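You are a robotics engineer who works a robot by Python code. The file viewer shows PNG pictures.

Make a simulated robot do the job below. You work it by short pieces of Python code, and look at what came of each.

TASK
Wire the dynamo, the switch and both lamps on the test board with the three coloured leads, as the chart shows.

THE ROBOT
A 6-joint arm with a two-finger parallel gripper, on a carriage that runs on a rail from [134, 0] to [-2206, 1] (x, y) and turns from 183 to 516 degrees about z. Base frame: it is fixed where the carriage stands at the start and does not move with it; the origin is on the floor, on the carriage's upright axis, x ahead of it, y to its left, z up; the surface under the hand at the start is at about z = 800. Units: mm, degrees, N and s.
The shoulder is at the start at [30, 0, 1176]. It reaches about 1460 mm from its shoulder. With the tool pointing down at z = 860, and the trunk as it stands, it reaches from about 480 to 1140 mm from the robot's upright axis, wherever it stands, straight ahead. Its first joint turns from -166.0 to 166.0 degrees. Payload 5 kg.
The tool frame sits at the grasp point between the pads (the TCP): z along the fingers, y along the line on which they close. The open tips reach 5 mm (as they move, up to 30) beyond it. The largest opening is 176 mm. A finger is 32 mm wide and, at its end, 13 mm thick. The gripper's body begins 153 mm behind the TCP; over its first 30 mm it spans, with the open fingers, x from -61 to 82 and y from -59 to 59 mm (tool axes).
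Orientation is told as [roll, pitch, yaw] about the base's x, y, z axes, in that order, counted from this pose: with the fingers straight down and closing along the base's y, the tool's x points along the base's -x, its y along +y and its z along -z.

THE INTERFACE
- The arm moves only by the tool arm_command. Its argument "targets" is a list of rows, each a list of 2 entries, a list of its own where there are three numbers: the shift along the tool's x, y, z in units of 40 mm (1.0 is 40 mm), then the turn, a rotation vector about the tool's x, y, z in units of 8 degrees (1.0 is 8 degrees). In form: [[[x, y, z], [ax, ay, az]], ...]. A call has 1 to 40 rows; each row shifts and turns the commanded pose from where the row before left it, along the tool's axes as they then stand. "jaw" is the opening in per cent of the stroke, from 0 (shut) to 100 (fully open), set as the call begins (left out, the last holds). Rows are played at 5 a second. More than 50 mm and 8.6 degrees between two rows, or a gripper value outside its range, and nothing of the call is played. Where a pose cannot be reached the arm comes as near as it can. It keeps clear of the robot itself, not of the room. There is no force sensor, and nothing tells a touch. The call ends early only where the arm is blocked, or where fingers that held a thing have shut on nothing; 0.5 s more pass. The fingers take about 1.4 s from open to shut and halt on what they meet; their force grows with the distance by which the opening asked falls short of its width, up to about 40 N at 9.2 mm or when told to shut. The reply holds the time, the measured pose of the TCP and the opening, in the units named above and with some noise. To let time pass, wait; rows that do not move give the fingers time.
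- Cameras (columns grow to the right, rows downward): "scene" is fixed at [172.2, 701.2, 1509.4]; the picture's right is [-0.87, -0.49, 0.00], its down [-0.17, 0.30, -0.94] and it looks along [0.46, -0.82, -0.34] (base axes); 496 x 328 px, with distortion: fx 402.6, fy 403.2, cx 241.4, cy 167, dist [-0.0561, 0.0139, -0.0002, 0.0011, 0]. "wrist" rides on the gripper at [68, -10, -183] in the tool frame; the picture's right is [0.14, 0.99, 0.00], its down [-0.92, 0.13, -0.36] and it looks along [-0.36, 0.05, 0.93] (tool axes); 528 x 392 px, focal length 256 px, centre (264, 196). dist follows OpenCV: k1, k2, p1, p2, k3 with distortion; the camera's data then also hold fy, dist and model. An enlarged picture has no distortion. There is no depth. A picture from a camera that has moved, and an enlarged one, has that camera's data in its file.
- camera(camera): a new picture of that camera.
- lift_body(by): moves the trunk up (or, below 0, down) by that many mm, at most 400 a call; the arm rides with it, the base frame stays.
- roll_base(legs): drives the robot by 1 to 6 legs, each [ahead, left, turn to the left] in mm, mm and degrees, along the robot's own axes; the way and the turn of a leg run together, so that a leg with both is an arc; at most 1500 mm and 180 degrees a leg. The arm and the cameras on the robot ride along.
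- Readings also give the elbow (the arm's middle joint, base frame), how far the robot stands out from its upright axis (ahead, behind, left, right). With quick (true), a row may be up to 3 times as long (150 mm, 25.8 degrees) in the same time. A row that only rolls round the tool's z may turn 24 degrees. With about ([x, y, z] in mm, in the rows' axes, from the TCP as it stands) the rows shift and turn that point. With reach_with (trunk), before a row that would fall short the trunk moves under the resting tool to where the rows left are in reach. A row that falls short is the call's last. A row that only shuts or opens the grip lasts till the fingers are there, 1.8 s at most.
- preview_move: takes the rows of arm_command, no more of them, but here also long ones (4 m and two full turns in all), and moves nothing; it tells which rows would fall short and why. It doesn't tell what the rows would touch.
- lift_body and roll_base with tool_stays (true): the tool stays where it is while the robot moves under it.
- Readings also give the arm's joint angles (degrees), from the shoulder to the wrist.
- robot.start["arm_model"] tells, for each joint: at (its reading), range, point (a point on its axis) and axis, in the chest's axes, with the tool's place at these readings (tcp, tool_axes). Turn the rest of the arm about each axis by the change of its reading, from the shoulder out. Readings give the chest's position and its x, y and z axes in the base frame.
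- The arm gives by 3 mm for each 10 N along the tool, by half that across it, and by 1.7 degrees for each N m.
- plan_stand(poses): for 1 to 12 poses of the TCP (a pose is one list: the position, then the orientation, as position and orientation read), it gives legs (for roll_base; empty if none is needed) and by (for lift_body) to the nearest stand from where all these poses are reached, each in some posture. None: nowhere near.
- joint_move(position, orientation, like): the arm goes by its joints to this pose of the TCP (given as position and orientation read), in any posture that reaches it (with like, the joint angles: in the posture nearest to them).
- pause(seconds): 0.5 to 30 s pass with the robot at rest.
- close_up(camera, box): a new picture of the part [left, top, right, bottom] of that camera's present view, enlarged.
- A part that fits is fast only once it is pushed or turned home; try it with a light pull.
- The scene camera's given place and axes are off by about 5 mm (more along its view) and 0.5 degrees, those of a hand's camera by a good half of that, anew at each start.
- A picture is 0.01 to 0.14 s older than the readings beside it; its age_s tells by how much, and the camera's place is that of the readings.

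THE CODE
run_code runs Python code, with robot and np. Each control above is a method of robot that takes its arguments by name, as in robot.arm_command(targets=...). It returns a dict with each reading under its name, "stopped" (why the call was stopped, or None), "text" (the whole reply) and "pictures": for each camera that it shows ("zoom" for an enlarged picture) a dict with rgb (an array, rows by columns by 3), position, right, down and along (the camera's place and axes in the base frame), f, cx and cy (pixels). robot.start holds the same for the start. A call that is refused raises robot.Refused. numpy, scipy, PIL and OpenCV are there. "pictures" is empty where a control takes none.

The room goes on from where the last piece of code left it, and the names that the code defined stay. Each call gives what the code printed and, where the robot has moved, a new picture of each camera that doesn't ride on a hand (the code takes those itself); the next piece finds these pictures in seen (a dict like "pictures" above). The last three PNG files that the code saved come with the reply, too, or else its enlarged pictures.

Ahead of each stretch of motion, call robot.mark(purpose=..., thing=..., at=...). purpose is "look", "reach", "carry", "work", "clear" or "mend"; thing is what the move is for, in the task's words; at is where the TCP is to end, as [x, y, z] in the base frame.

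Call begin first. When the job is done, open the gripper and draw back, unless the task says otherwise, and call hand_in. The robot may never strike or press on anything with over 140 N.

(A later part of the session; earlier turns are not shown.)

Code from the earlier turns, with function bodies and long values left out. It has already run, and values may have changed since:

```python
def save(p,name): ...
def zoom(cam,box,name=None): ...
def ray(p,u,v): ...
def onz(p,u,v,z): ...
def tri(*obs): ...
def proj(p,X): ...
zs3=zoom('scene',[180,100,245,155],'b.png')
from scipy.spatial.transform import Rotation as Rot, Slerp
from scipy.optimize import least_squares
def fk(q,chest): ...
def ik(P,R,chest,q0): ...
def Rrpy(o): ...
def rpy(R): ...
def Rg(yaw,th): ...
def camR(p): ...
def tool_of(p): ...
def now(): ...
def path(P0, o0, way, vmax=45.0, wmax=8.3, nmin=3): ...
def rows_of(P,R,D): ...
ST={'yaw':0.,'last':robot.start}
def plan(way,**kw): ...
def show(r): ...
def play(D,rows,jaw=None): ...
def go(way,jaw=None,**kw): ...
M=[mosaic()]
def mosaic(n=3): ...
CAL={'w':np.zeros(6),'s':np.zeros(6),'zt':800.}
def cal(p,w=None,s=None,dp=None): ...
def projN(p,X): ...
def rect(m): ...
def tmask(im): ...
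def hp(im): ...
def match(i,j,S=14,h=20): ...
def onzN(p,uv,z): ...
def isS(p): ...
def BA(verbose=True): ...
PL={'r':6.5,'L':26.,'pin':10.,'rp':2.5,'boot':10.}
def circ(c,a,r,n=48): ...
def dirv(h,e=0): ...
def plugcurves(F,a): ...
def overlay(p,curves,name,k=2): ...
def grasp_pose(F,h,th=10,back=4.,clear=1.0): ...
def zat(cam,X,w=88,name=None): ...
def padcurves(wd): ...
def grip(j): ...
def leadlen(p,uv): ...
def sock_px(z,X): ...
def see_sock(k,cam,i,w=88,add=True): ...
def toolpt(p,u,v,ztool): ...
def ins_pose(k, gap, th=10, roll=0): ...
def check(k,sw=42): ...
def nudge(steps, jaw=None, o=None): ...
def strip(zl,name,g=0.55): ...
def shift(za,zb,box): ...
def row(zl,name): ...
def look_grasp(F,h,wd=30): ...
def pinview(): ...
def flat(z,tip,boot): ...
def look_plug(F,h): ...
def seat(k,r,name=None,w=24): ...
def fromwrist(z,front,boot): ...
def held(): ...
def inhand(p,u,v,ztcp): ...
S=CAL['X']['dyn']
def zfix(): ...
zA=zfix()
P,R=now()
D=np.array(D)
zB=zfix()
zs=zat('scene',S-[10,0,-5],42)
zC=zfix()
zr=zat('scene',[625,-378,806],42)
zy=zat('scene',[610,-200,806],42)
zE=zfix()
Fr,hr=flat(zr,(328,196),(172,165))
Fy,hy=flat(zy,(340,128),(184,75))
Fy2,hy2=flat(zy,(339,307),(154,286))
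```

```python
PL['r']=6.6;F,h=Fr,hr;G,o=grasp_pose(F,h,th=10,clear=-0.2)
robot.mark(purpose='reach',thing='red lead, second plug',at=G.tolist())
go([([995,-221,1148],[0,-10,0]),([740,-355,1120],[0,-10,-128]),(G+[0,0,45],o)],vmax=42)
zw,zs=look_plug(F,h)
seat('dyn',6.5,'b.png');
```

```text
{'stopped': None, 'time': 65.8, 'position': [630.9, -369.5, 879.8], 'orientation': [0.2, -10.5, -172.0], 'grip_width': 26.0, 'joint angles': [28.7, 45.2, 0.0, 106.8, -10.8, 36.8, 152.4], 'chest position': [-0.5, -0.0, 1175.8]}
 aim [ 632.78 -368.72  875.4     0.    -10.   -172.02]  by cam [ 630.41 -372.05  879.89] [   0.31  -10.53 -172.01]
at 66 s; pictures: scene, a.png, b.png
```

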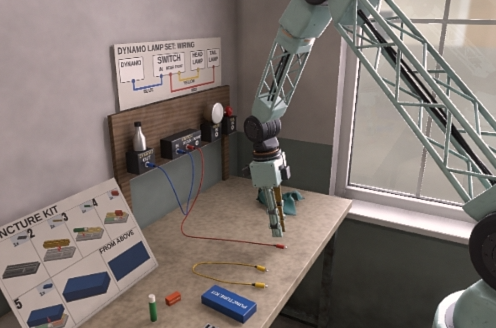

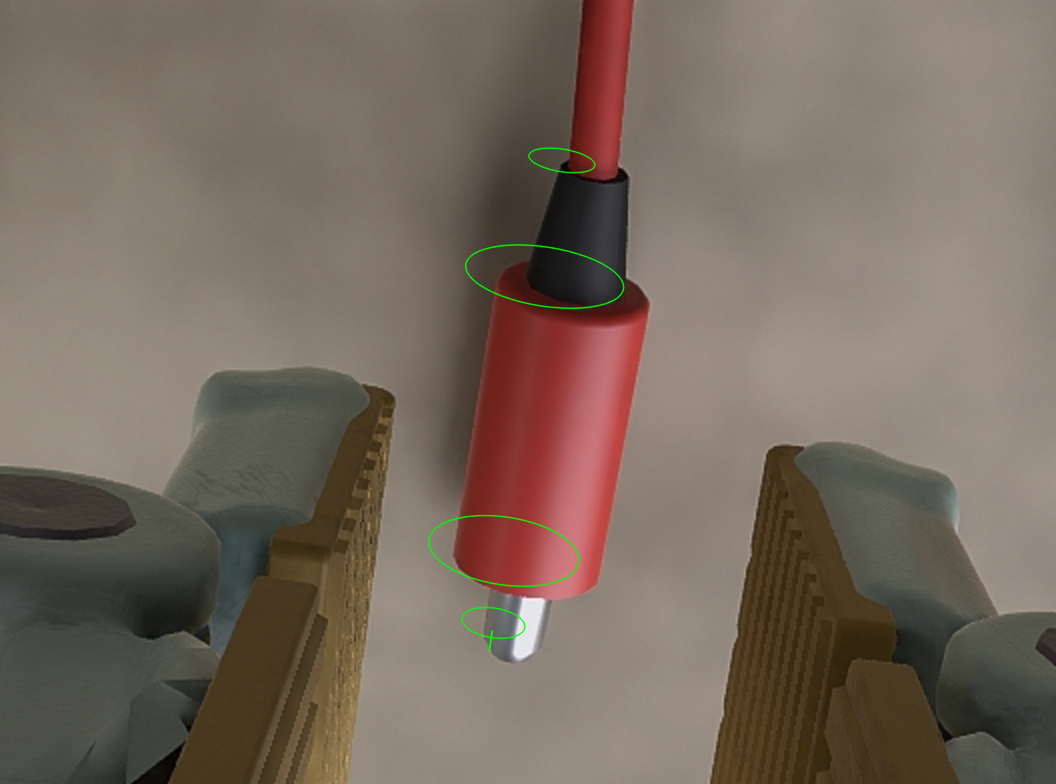

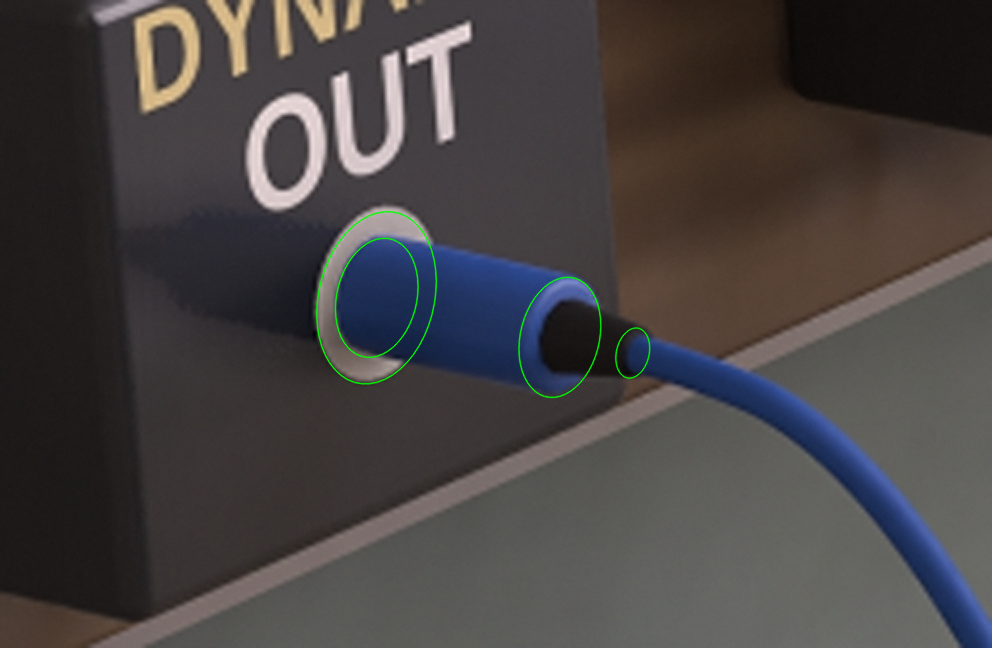

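```python
F,h=fromwrist(zw,(263.5,282),(298,86))
G,o=grasp_pose(F,h,th=10,clear=-0.2,back=4.5)
go([(G,o)],vmax=22)
z1,z2=look_grasp(F,h,26)
```

```text
len 35.96770942534753 F [ 607.45 -374.44  805.46] h -173.1848572728125
{'stopped': None, 'time': 67.2, 'position': [633.5, -370.0, 832.9], 'orientation': [-0.1, -9.8, -173.3], 'grip_width': 26.0, 'joint angles': [28.9, 48.9, 0.0, 106.7, -10.2, 32.9, 153.3], 'chest position': [-0.5, -0.2, 1175.8]}
 aim [ 632.63 -371.43  830.4     0.    -10.   -173.18]  by cam [ 633.15 -369.3   830.48] [  -0.22   -9.89 -173.27]
at 67 s; pictures: scene, a.png, b.png
```

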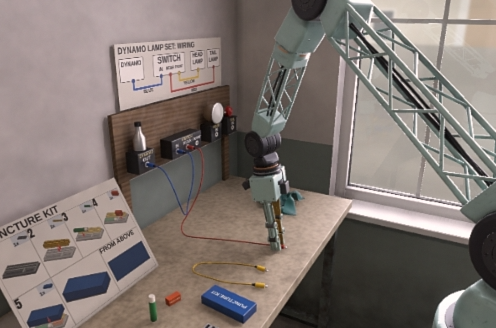

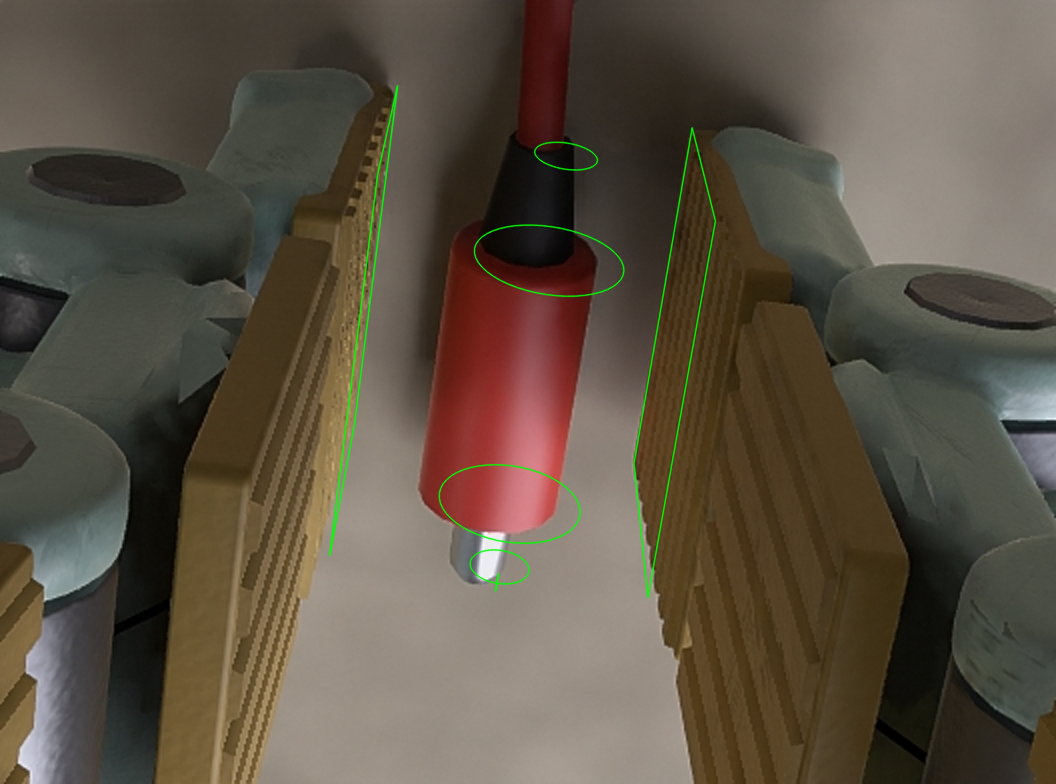

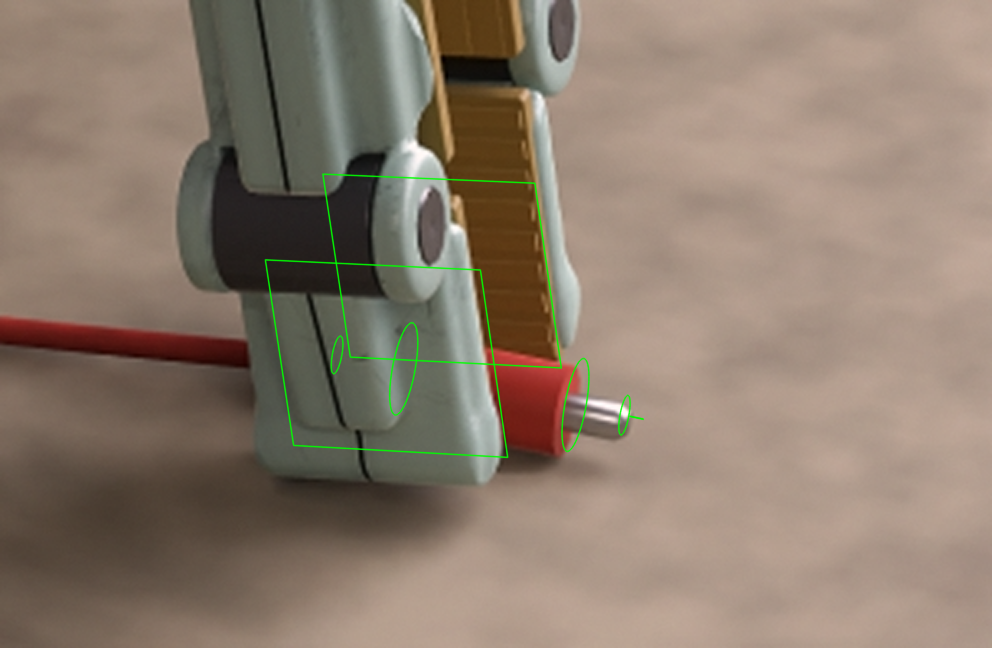

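```python
nudge([[0,0,-1.3],[0,0,0],[0,0,0]],jaw=0)
zp,z2=held()
```

```text
{'stopped': None, 'time': 67.9, 'position': [632.8, -368.7, 830.5], 'orientation': [0.0, -9.5, -173.4], 'grip_width': 12.9, 'joint angles': [28.9, 48.9, 0.0, 107.1, -10.4, 32.2, 153.6], 'chest position': [-0.4, -0.2, 1175.7]}
 aim [ 633.15 -369.3   829.18   -0.22   -9.89 -173.27]  by cam [ 633.46 -370.53  827.37] [   0.1    -9.5  -173.42]
at 68 s; pictures: scene, a.png, b.png
```

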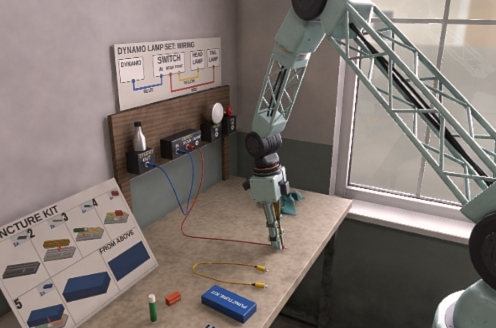

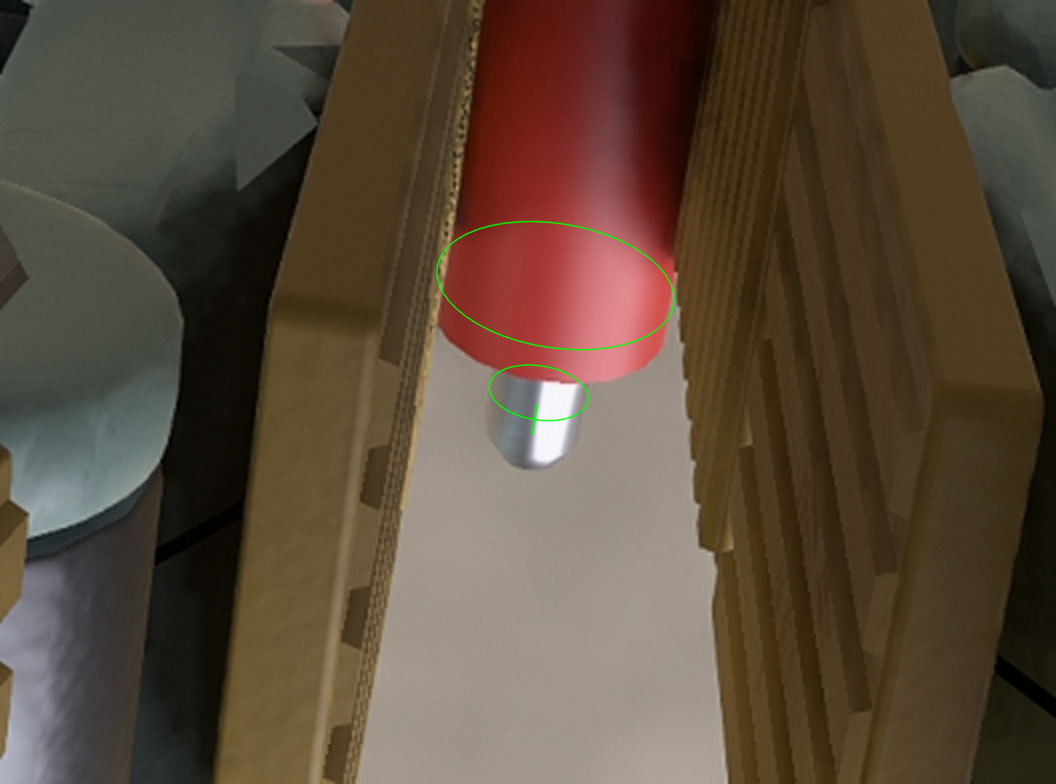

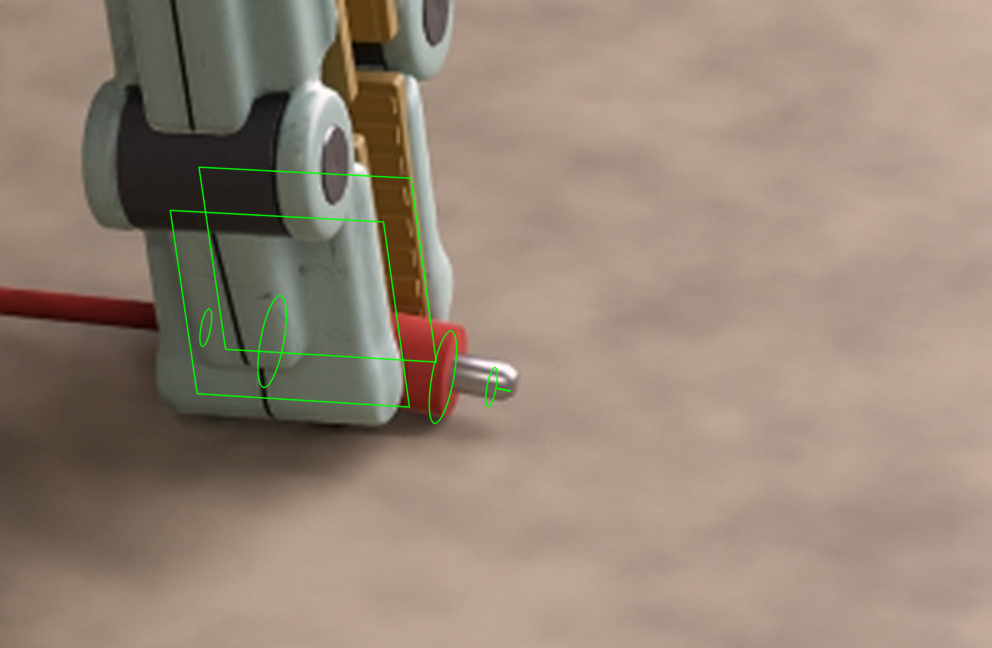

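```python
Hs,Ha=inhand(zp,266.5,213.5,829.6);print(Hs,Ha)
G,o=ins_pose('tail',6,th=9.6,roll=-8);print(G,o)
robot.mark(purpose='carry',thing='red lead to tail lamp IN',at=G.tolist())
go([([634,-371,950],[0,-10,-166]),([770,-560,1100],[-3,-10,-65]),([800,G[1],G[2]+3],o)],vmax=40)
r=robot.roll_base(legs=[[130,0,0]]);ST['last']=r;show(r);print(r['robot x, y, heading']);P,R=now();print(P,rpy(R))
M.append(mosaic());save(M[-1],'a.png')
z=see_sock('tail','wrist',len(M)-1,add=False);uvw=sock_px(z,CAL['X']['tail'])[0]
print(tri((cal(z),*uvw),(cal(zs3),366,161),(cal(M[4],dp=CAL['dp'][4]),405,820)))
```

```text
[-28.49  -0.07  29.24] [-0.99 -0.    0.17]
[ 992.94 -766.38 1091.33] [-8.11 -9.51  1.35]
{'stopped': None, 'time': 73.2, 'position': [803.9, -766.0, 1091.9], 'orientation': [-8.1, -9.1, 1.4], 'grip_width': 12.9, 'joint angles': [45.0, 54.7, 0.0, 52.5, 1.2, 60.7, -46.4], 'chest position': [-0.3, -0.0, 1175.7]}
 aim [ 800.   -766.38 1094.33   -8.11   -9.51    1.35]  by cam [ 804.25 -766.05 1091.23] [-8.   -9.1   1.56]
{'stopped': None, 'time': 75.2, 'position': [935.3, -762.1, 1093.0], 'orientation': [-8.1, -9.0, 1.7], 'grip_width': 12.9, 'joint angles': [45.0, 54.7, 0.0, 52.5, 1.1, 60.6, -46.2], 'chest position': [129.1, -0.5, 1175.7]}
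[131.7, 0.3, 0.1]
[ 935.62 -762.06 1091.54] [-8.07 -9.03  1.82]
tail wrist [260.9  193.26] [ 79.12 110.59] pred [264.08 195.82]
(array([1035.17, -770.31, 1066.93]), [0.5, 0.1, 0.5])
at 76 s; pictures: scene, a.png
```

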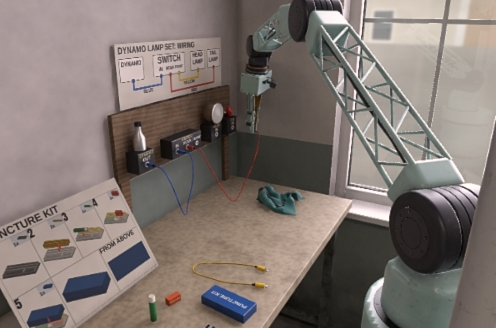

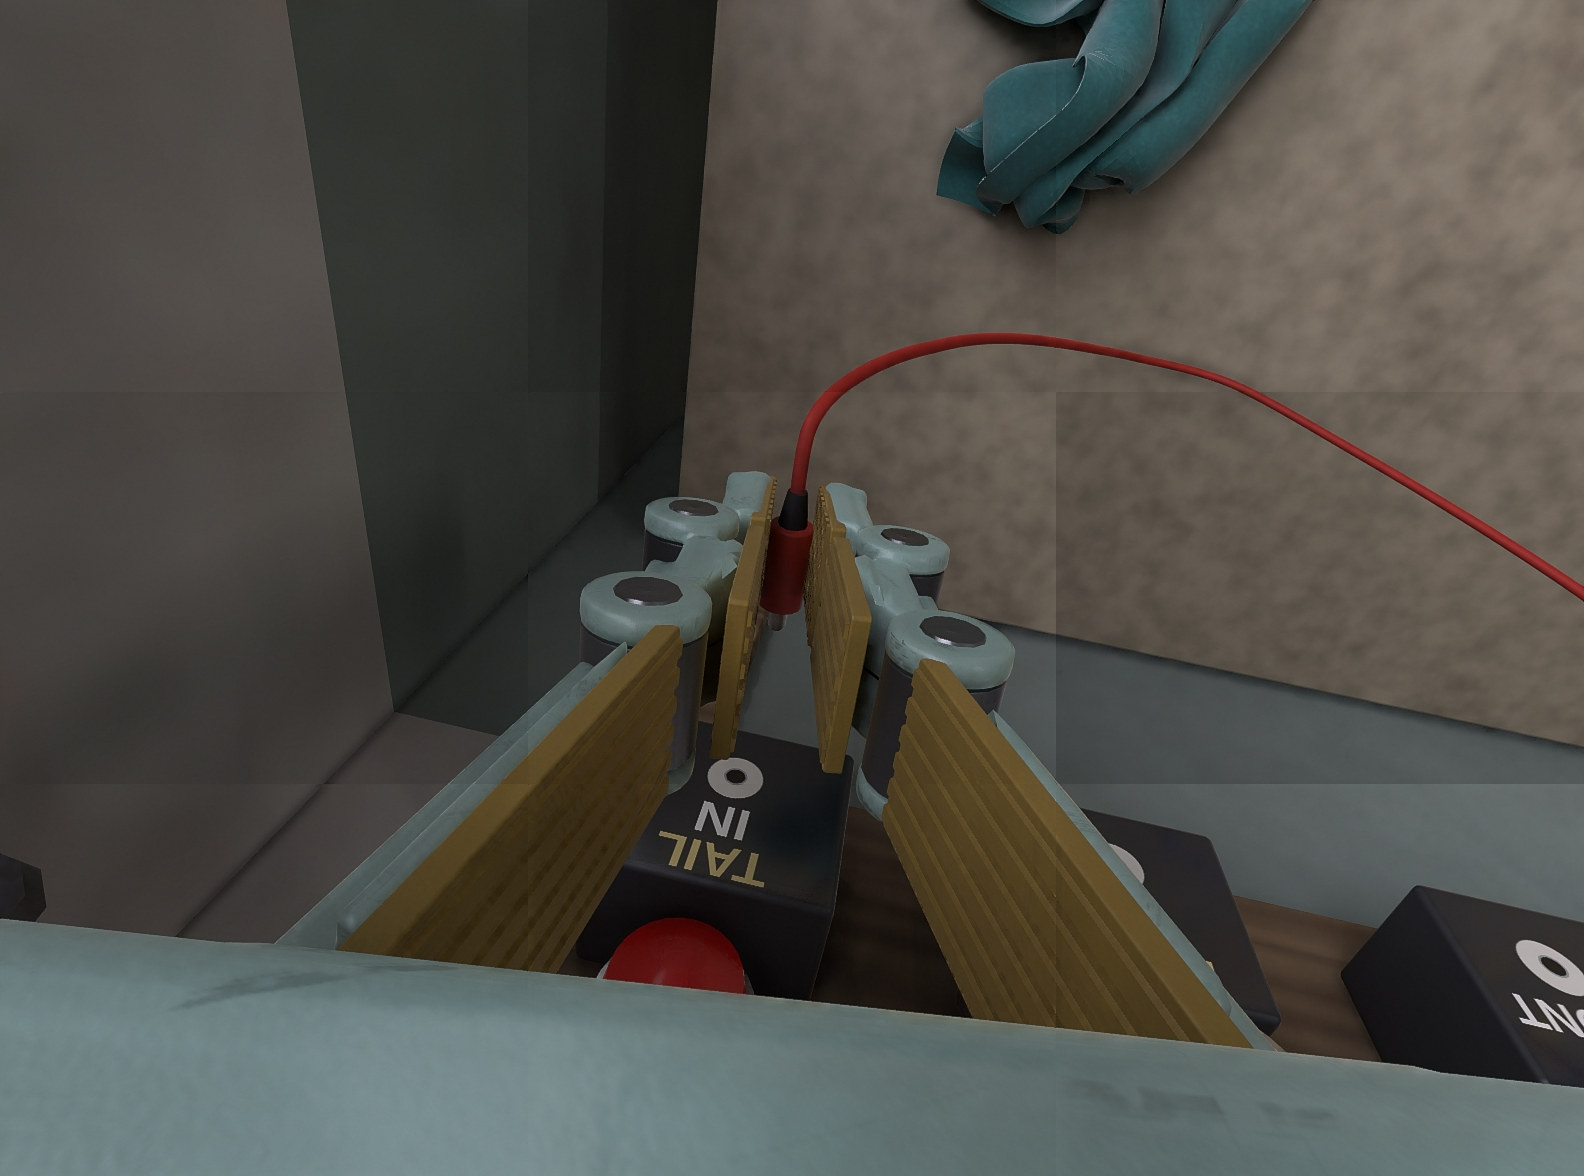

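```python
CAL['X']['tail']=np.array([1034.6,-770.1,1067.3])
G,o=ins_pose('tail',5.5,th=9.5,roll=-8)
go([(G-[25,0,0],o),(G,o)],vmax=22)
zw,zs=check('tail')
```

```text
{'stopped': None, 'time': 77.6, 'position': [993.8, -767.0, 1092.0], 'orientation': [-8.1, -9.4, 1.2], 'grip_width': 12.9, 'joint angles': [43.0, 61.3, 0.0, 37.9, 0.7, 68.5, -43.6], 'chest position': [129.4, -0.4, 1175.8]}
 aim [ 993.68 -766.67 1091.19   -8.11   -9.41    1.33]  by cam [ 994.12 -767.56 1091.95] [-7.98 -9.53  1.19]
tip-socket [-5.02 -0.91  0.82] axis [ 1. -0.  0.]
at 78 s; pictures: scene, a.png, b.png
```

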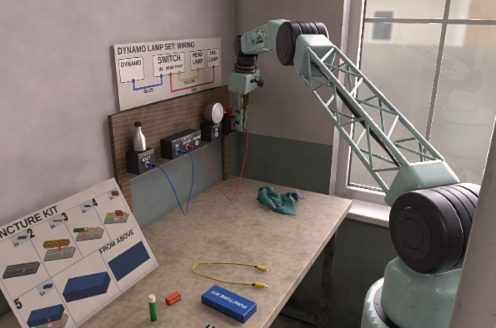

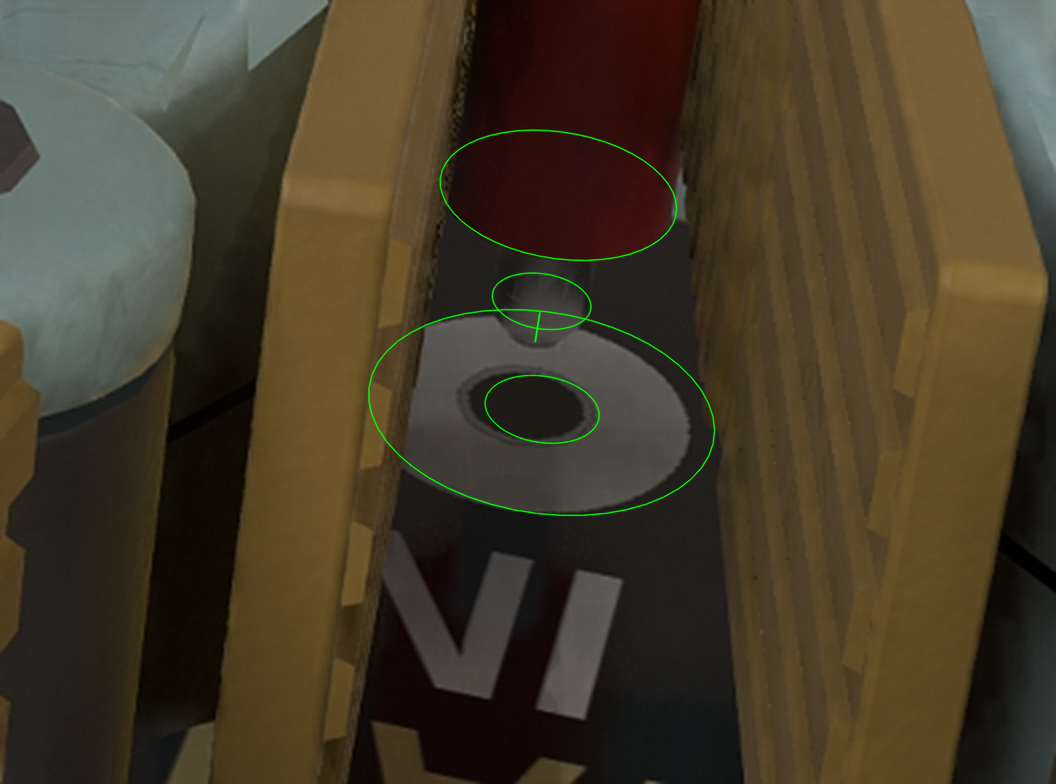

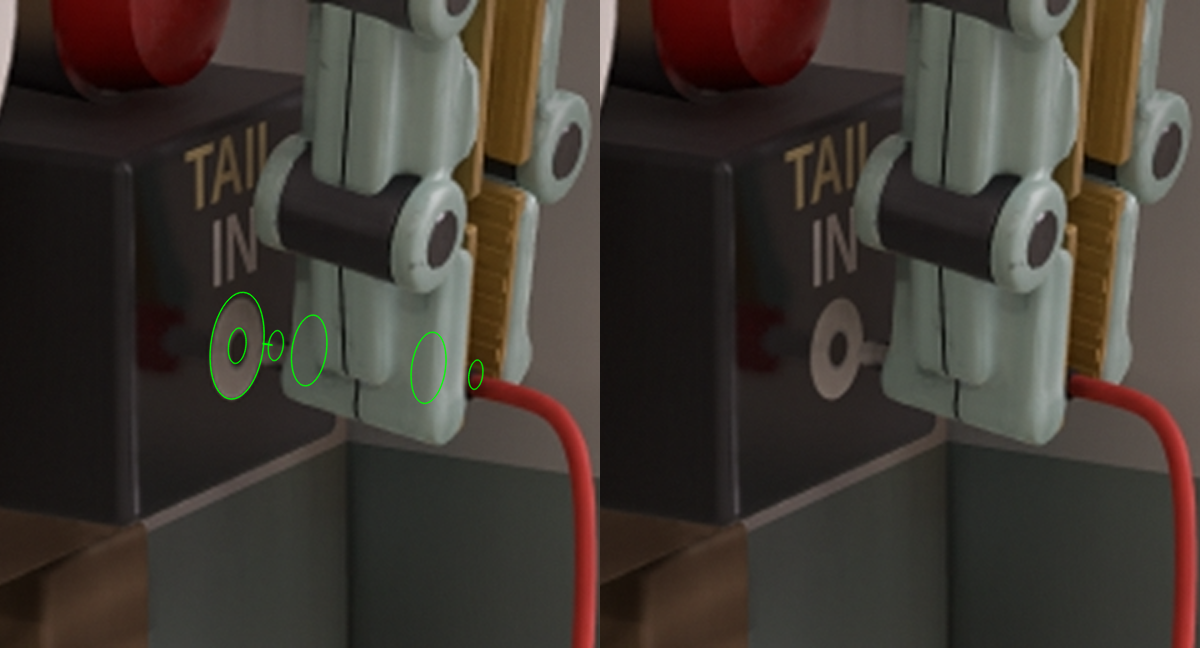

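```python
robot.mark(purpose='work',thing='red plug into tail lamp IN',at=ins_pose('tail',-10,9.5,-8)[0].tolist())
P,R=now();o2=rpy(Rot.from_euler('y',0.3,degrees=True).as_matrix()@R)
nudge([[2.5,0,0.15],[2.7,0,0.1],[2.7,0,0]],o=o2)
zw,zs=check('tail');zA=zw;strip([zA],'a.png')
```

```text
{'stopped': None, 'time': 78.4, 'position': [999.2, -766.8, 1093.4], 'orientation': [-8.3, -9.1, 1.3], 'grip_width': 12.9, 'joint angles': [42.6, 62.3, 0.0, 35.5, 0.1, 70.0, -43.1], 'chest position': [129.2, -0.3, 1175.8]}
 aim [1002.02 -767.56 1092.2    -7.97   -9.23    1.19]  by cam [1001.57 -768.03 1093.63] [-8.22 -9.13  1.34]
tip-socket [ 2.24 -1.37  2.25] axis [ 1.   -0.   -0.01]
at 79 s; pictures: scene, b.png, a.png
```

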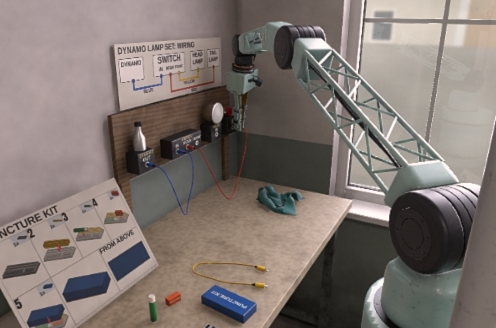

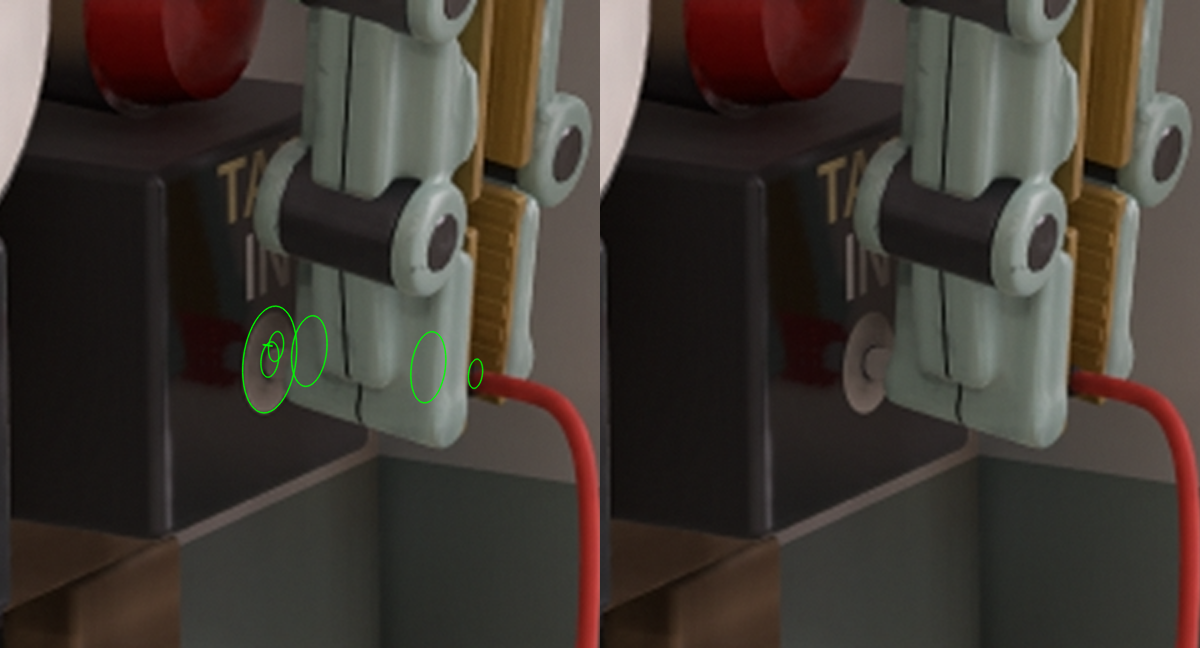

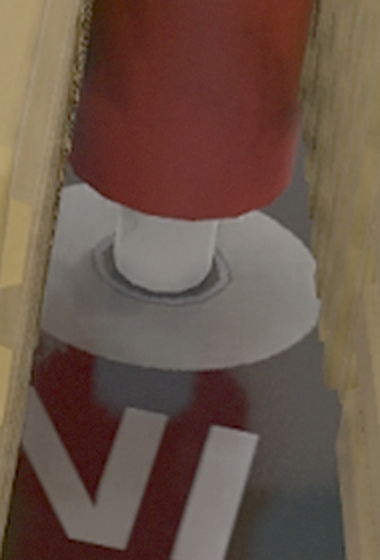

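```python
nudge([[3,0,0],[3,0,0],[3,0,0],[2.2,0,0],[0,0,0]])
zw,zs=check('tail');zB=zw;strip([zA,zB],'a.png')
```

```text
{'stopped': None, 'time': 80.2, 'position': [1007.7, -767.3, 1094.7], 'orientation': [-8.1, -8.7, 1.2], 'grip_width': 12.9, 'joint angles': [42.3, 64.3, 0.0, 31.0, -0.1, 72.9, -42.7], 'chest position': [128.8, -0.3, 1175.8]}
 aim [1012.74 -767.99 1093.61   -8.21   -9.11    1.33]  by cam [1009.5  -767.36 1093.14] [-8.06 -8.68  1.14]
tip-socket [10.   -0.79  1.5 ] axis [ 1.   -0.   -0.01]
at 80 s; pictures: scene, b.png, a.png
```

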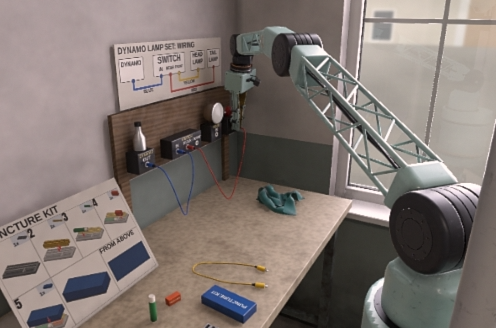

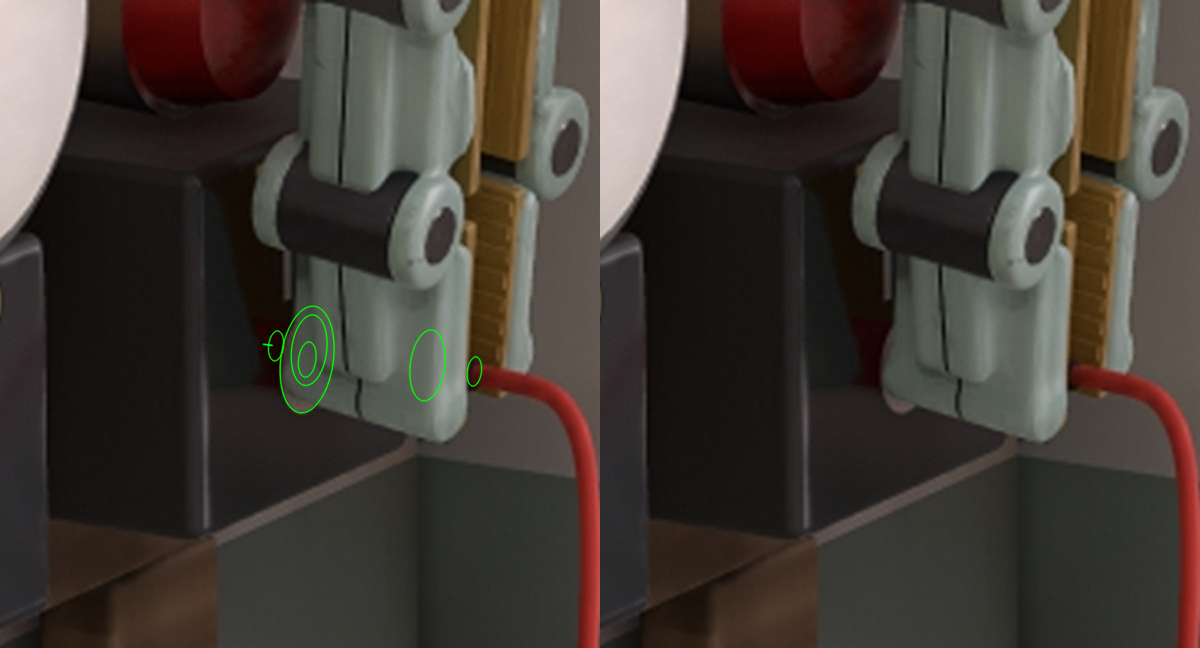

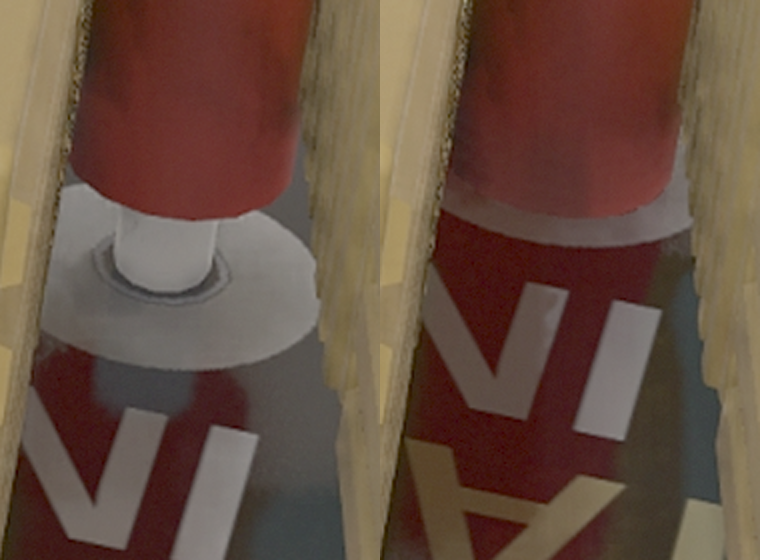

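```python
robot.mark(purpose='work',thing='light pull on red plug in tail lamp IN',at=ins_pose('tail',-9,9.5,-8)[0].tolist())
nudge([[-3,0,0],[-2.0,0,0],[0,0,0]])
zw,zs=check('tail');zC=zw
print('label shift px (7.5 px = 1 mm)',shift(zB,zC,(235,160,335,245)));strip([zB,zC],'a.png')
zy=zat('scene',[660,-185,806],100,'b.png')
```

```text
{'stopped': None, 'time': 80.9, 'position': [1007.5, -767.2, 1094.4], 'orientation': [-8.4, -9.1, 1.3], 'grip_width': 12.9, 'joint angles': [42.4, 63.4, 0.0, 33.0, 0.2, 71.2, -42.8], 'chest position': [129.5, -0.5, 1175.7]}
 aim [1004.5  -767.36 1093.14   -8.06   -8.68    1.14]  by cam [1009.47 -767.01 1091.53] [-8.25 -9.24  1.21]
tip-socket [10.21 -0.48  0.24] axis [ 1. -0. -0.]
label shift px (7.5 px = 1 mm) (-1, 2, 1.0)
at 81 s; pictures: scene, a.png, b.png
```

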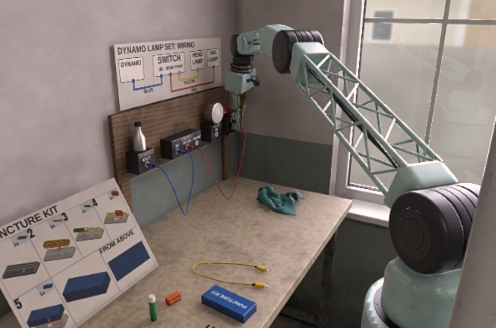

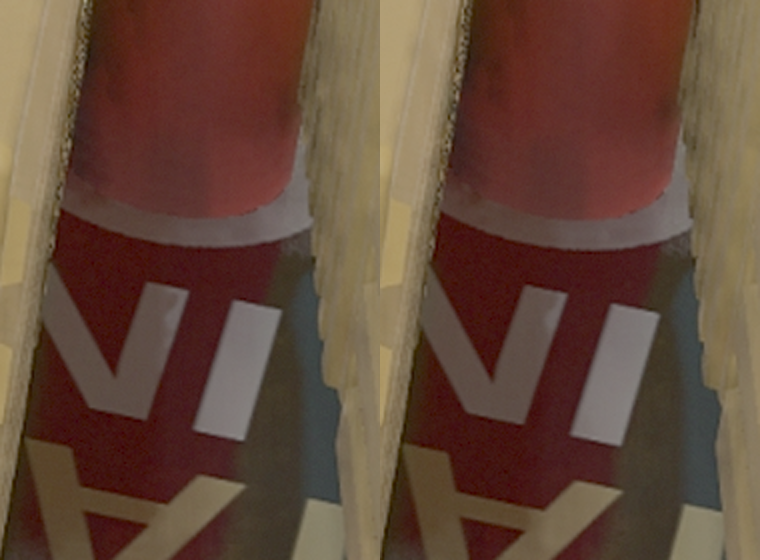

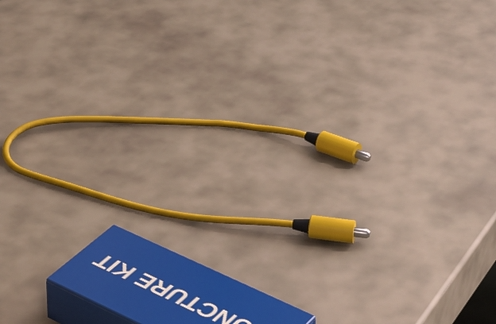

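```python
robot.mark(purpose='clear',thing='red plug in tail lamp IN',at=[985,-760,1135])
grip(15)
P,R=now();zE=zat('wrist',P+R@Hs+[6,0,0],66);strip([zC,zE],'c.png')
print(tri((cal(M[4],dp=CAL['dp'][4]),738,902),(cal(zs3),268,140)))
c4=cal(M[4],dp=CAL['dp'][4]);cs3=cal(zs3)
obs=[(c4,738,902),(c4,592,975),(c4,863,1003),(c4,650,924),(c4,820,934),(cs3,268,140),(cs3,244,90),(cs3,284,15),(cs3,311,65),(cs3,256,40),(cs3,298,120)]
def fr(x):
    C=circ(x[:3],np.array([1.,0,0]),x[3],720)
    return [np.min(np.linalg.norm(projN(c,C)-[u,v],axis=1)) for c,u,v in obs]
s=least_squares(fr,[1030,-640,1160,42],diff_step=1e-4);print(s.x,s.fun)
overlay(zs3,[circ(s.x[:3],np.array([1.,0,0]),s.x[3])],'a.png')
PL['r']=6.9;F,h=Fy,hy-360;G,o=grasp_pose(F,-179.5,th=11,clear=-0.5,back=4.5)
D,rows=plan([([990,-762,1142],[-7,-9.5,1]),([720,-400,1110],[0,-11,-115]),(G+[0,0,45],o)],vmax=45)
print(len(rows),robot.preview_move(targets=rows)['text'])
D2,rows2=plan([([990,-762,1142],[-7,-9.5,1]),([720,-400,1110],[0,-11,-115]),(G,o)],vmax=45)
print(robot.preview_move(targets=rows2)['text'])
```

```text
{'stopped': None, 'time': 81.7, 'position': [1010.2, -766.3, 1092.0], 'orientation': [-8.4, -9.2, 1.3], 'grip_width': 26.7, 'joint angles': [42.3, 63.5, 0.0, 32.9, 0.2, 71.2, -42.7], 'chest position': [129.5, -0.5, 1175.7]}
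[1008.95 -766.21 1092.24] [-8.21 -9.19  1.26]
(array([1033.25, -636.46, 1111.09]), [1.7, 1.7])
[1026.88 -639.4  1155.86   42.36] [0.21 0.25 0.16 0.27 0.37 0.43 0.32 0.4  0.21 1.37 0.37]
24 every row is in reach
every row is in reach
at 82 s; pictures: scene, c.png, a.png
```

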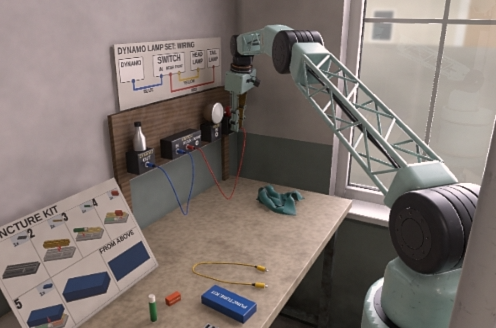

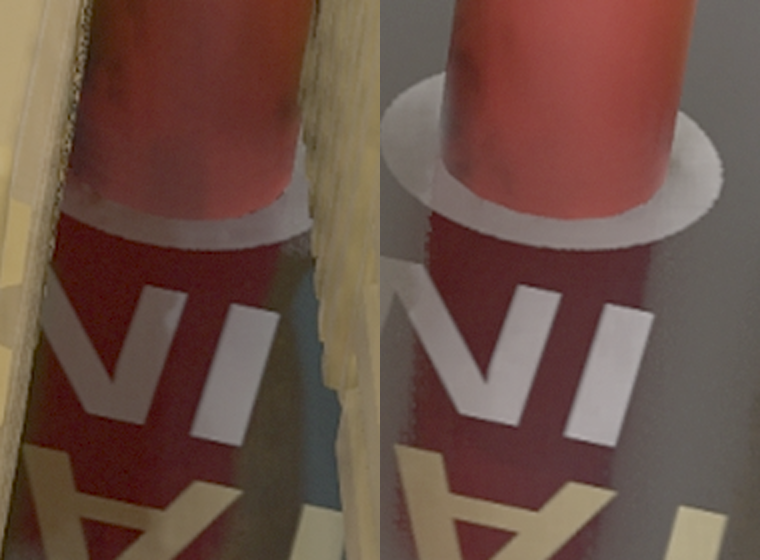

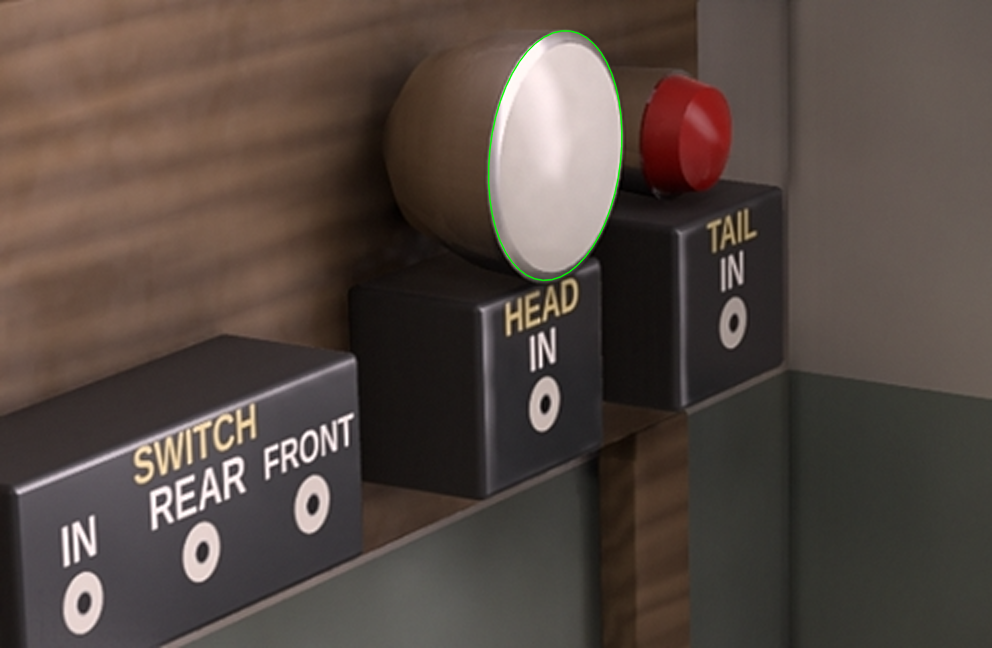

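```python
G,o=grasp_pose(F,-179.5,th=12,clear=-0.5,back=5.5)
robot.mark(purpose='reach',thing='yellow lead, first plug',at=G.tolist())
go([([988,-762,1142],[-7,-9.5,1]),([720,-400,1110],[0,-11,-115]),(G+[0,0,45],o)],vmax=45)
zw,zs=look_plug(F,h)
seat('tail',6.6,'b.png');
```

```text
{'stopped': None, 'time': 87.0, 'position': [633.5, -224.2, 874.8], 'orientation': [0.2, -12.0, -179.6], 'grip_width': 26.7, 'joint angles': [22.6, 39.2, 0.0, 128.7, -12.2, 23.7, 168.8], 'chest position': [129.4, -0.3, 1175.8]}
 aim [ 633.54 -225.77  875.45    0.    -12.   -179.5 ]  by cam [ 632.8  -224.33  874.56] [   0.36  -12.07 -179.48]
at 87 s; pictures: scene, a.png, b.png
```

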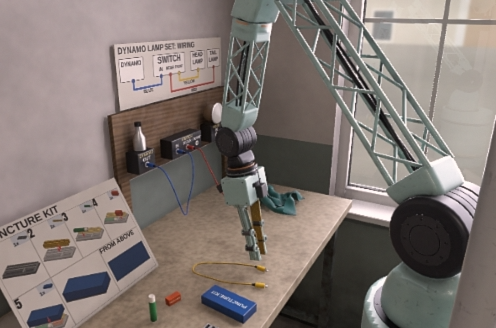

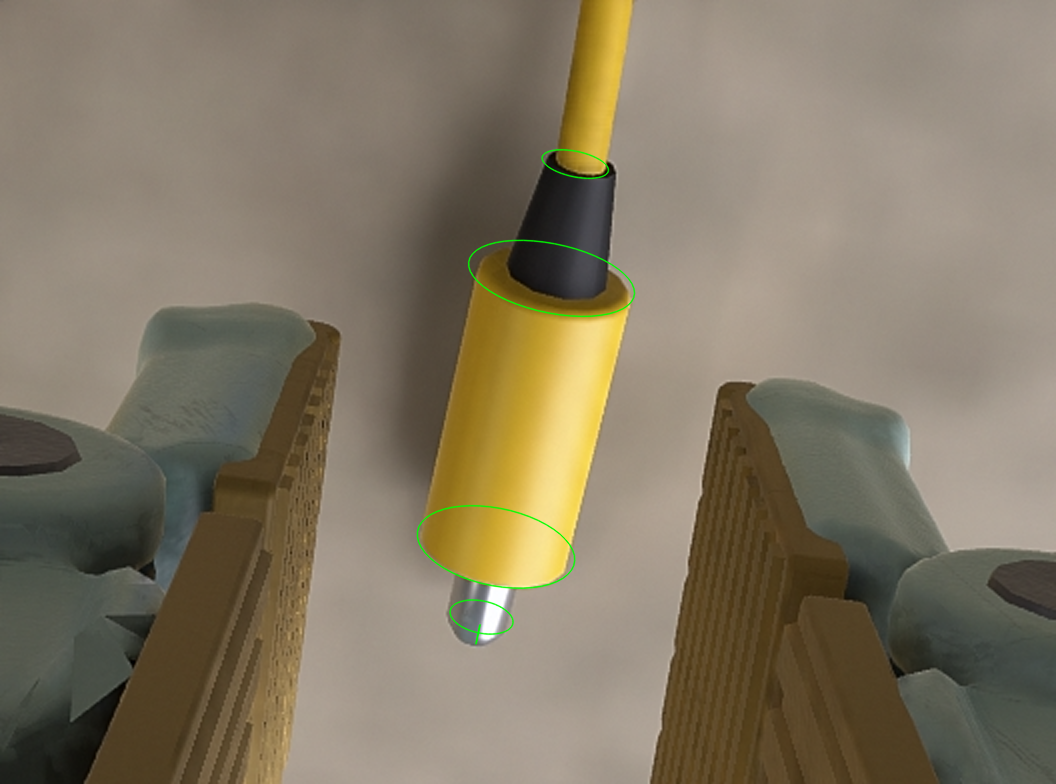

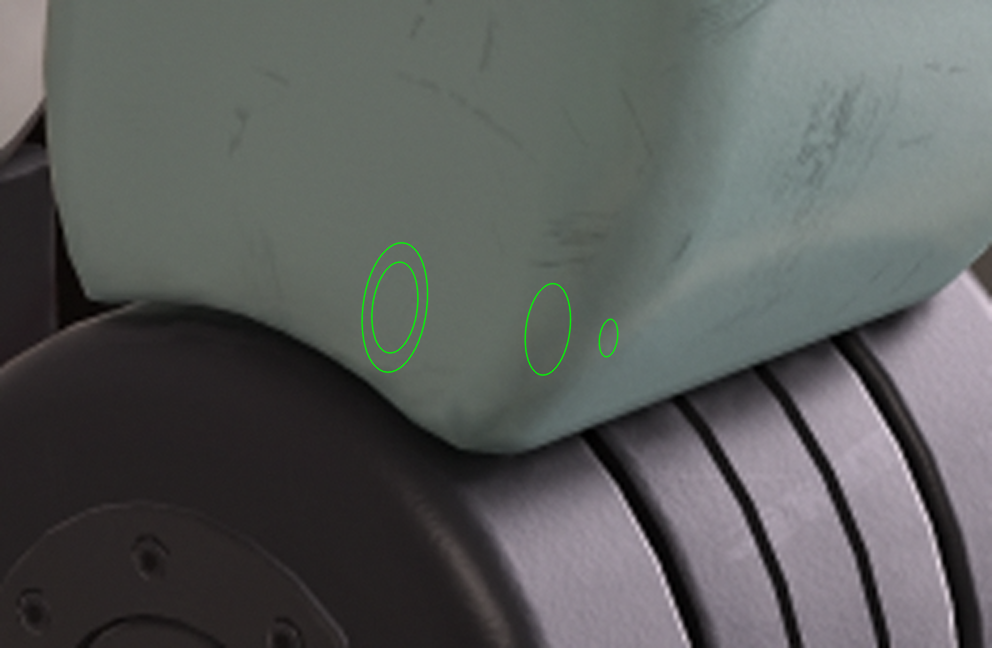

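```python
PL['r']=6.5
F,h=fromwrist(zw,(248,274),(290,82));h=h-360 if h>0 else h
G,o=grasp_pose(F,h,th=12,clear=-0.5,back=5.3);o=[0,-12,-180]
D,rows=plan([(G,o)],vmax=22);print(robot.preview_move(targets=rows)['text'])
play(D,rows)
z1,z2=look_grasp(F,h,26.5)
```

```text
len 35.81464114624132 F [ 605.88 -226.04  805.36] h 177.6492721690402
every row is in reach
{'stopped': None, 'time': 88.2, 'position': [633.8, -228.1, 832.3], 'orientation': [-0.2, -12.0, -180.1], 'grip_width': 26.7, 'joint angles': [23.2, 43.4, 0.0, 128.5, -12.9, 19.7, 169.6], 'chest position': [129.2, -0.5, 1175.8]}
 aim [ 632.92 -227.15  830.45    0.    -12.   -180.  ]  by cam [ 632.66 -227.71  830.99] [  -0.24  -11.87 -179.97]
at 88 s; pictures: scene, a.png, b.png
```

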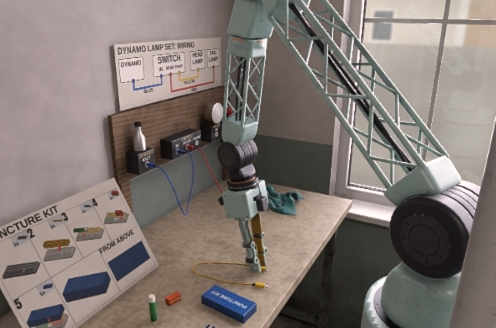

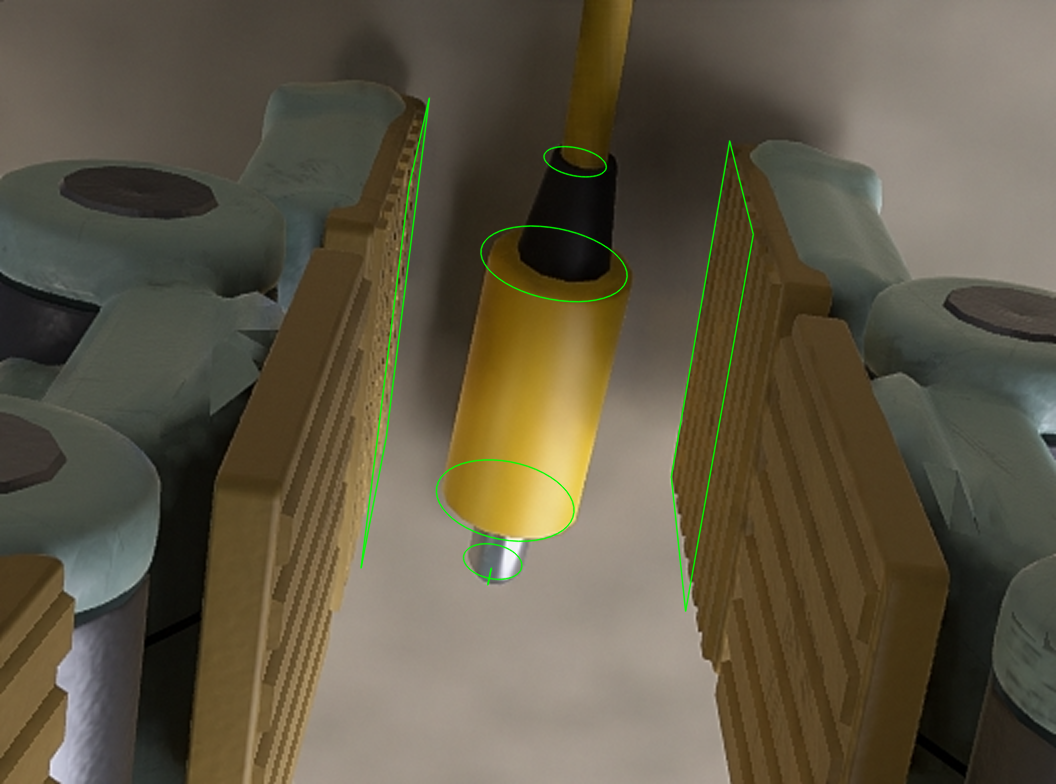

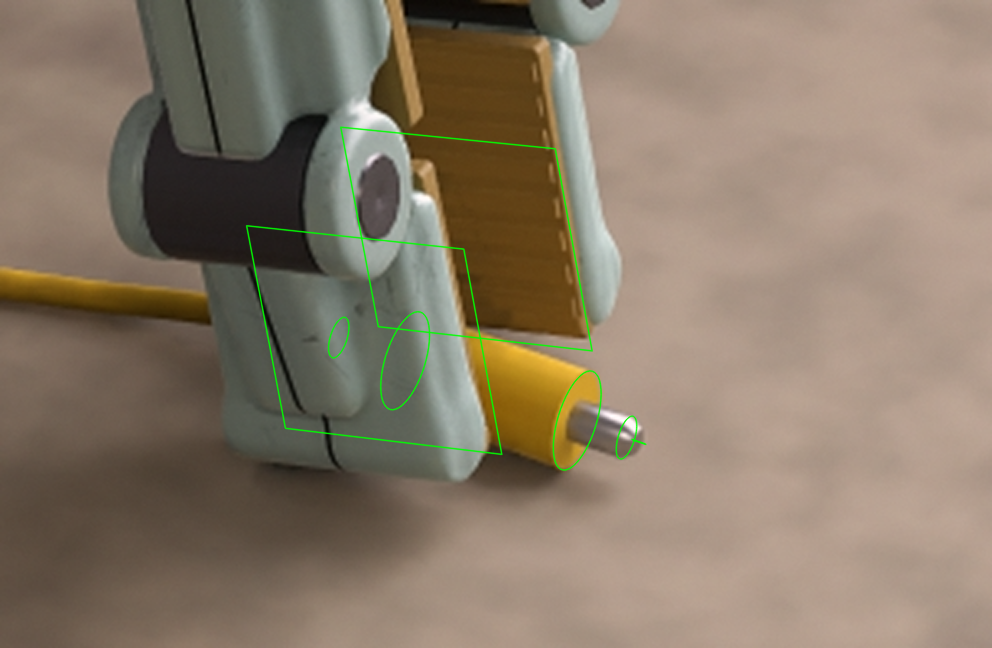

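```python
nudge([[0,0.8,-2.1],[0,0,0],[0,0,0]],jaw=0)
zp,z2=held()
```

```text
{'stopped': None, 'time': 88.9, 'position': [634.5, -227.2, 831.4], 'orientation': [-0.2, -12.0, -180.1], 'grip_width': 12.6, 'joint angles': [23.2, 43.5, 0.0, 128.5, -13.0, 19.6, 169.7], 'chest position': [129.4, -0.4, 1175.8]}
 aim [ 632.66 -226.91  828.89   -0.24  -11.87 -179.97]  by cam [ 633.66 -227.29  830.93] [  -0.22  -11.94 -179.96]
at 89 s; pictures: scene, a.png, b.png
```

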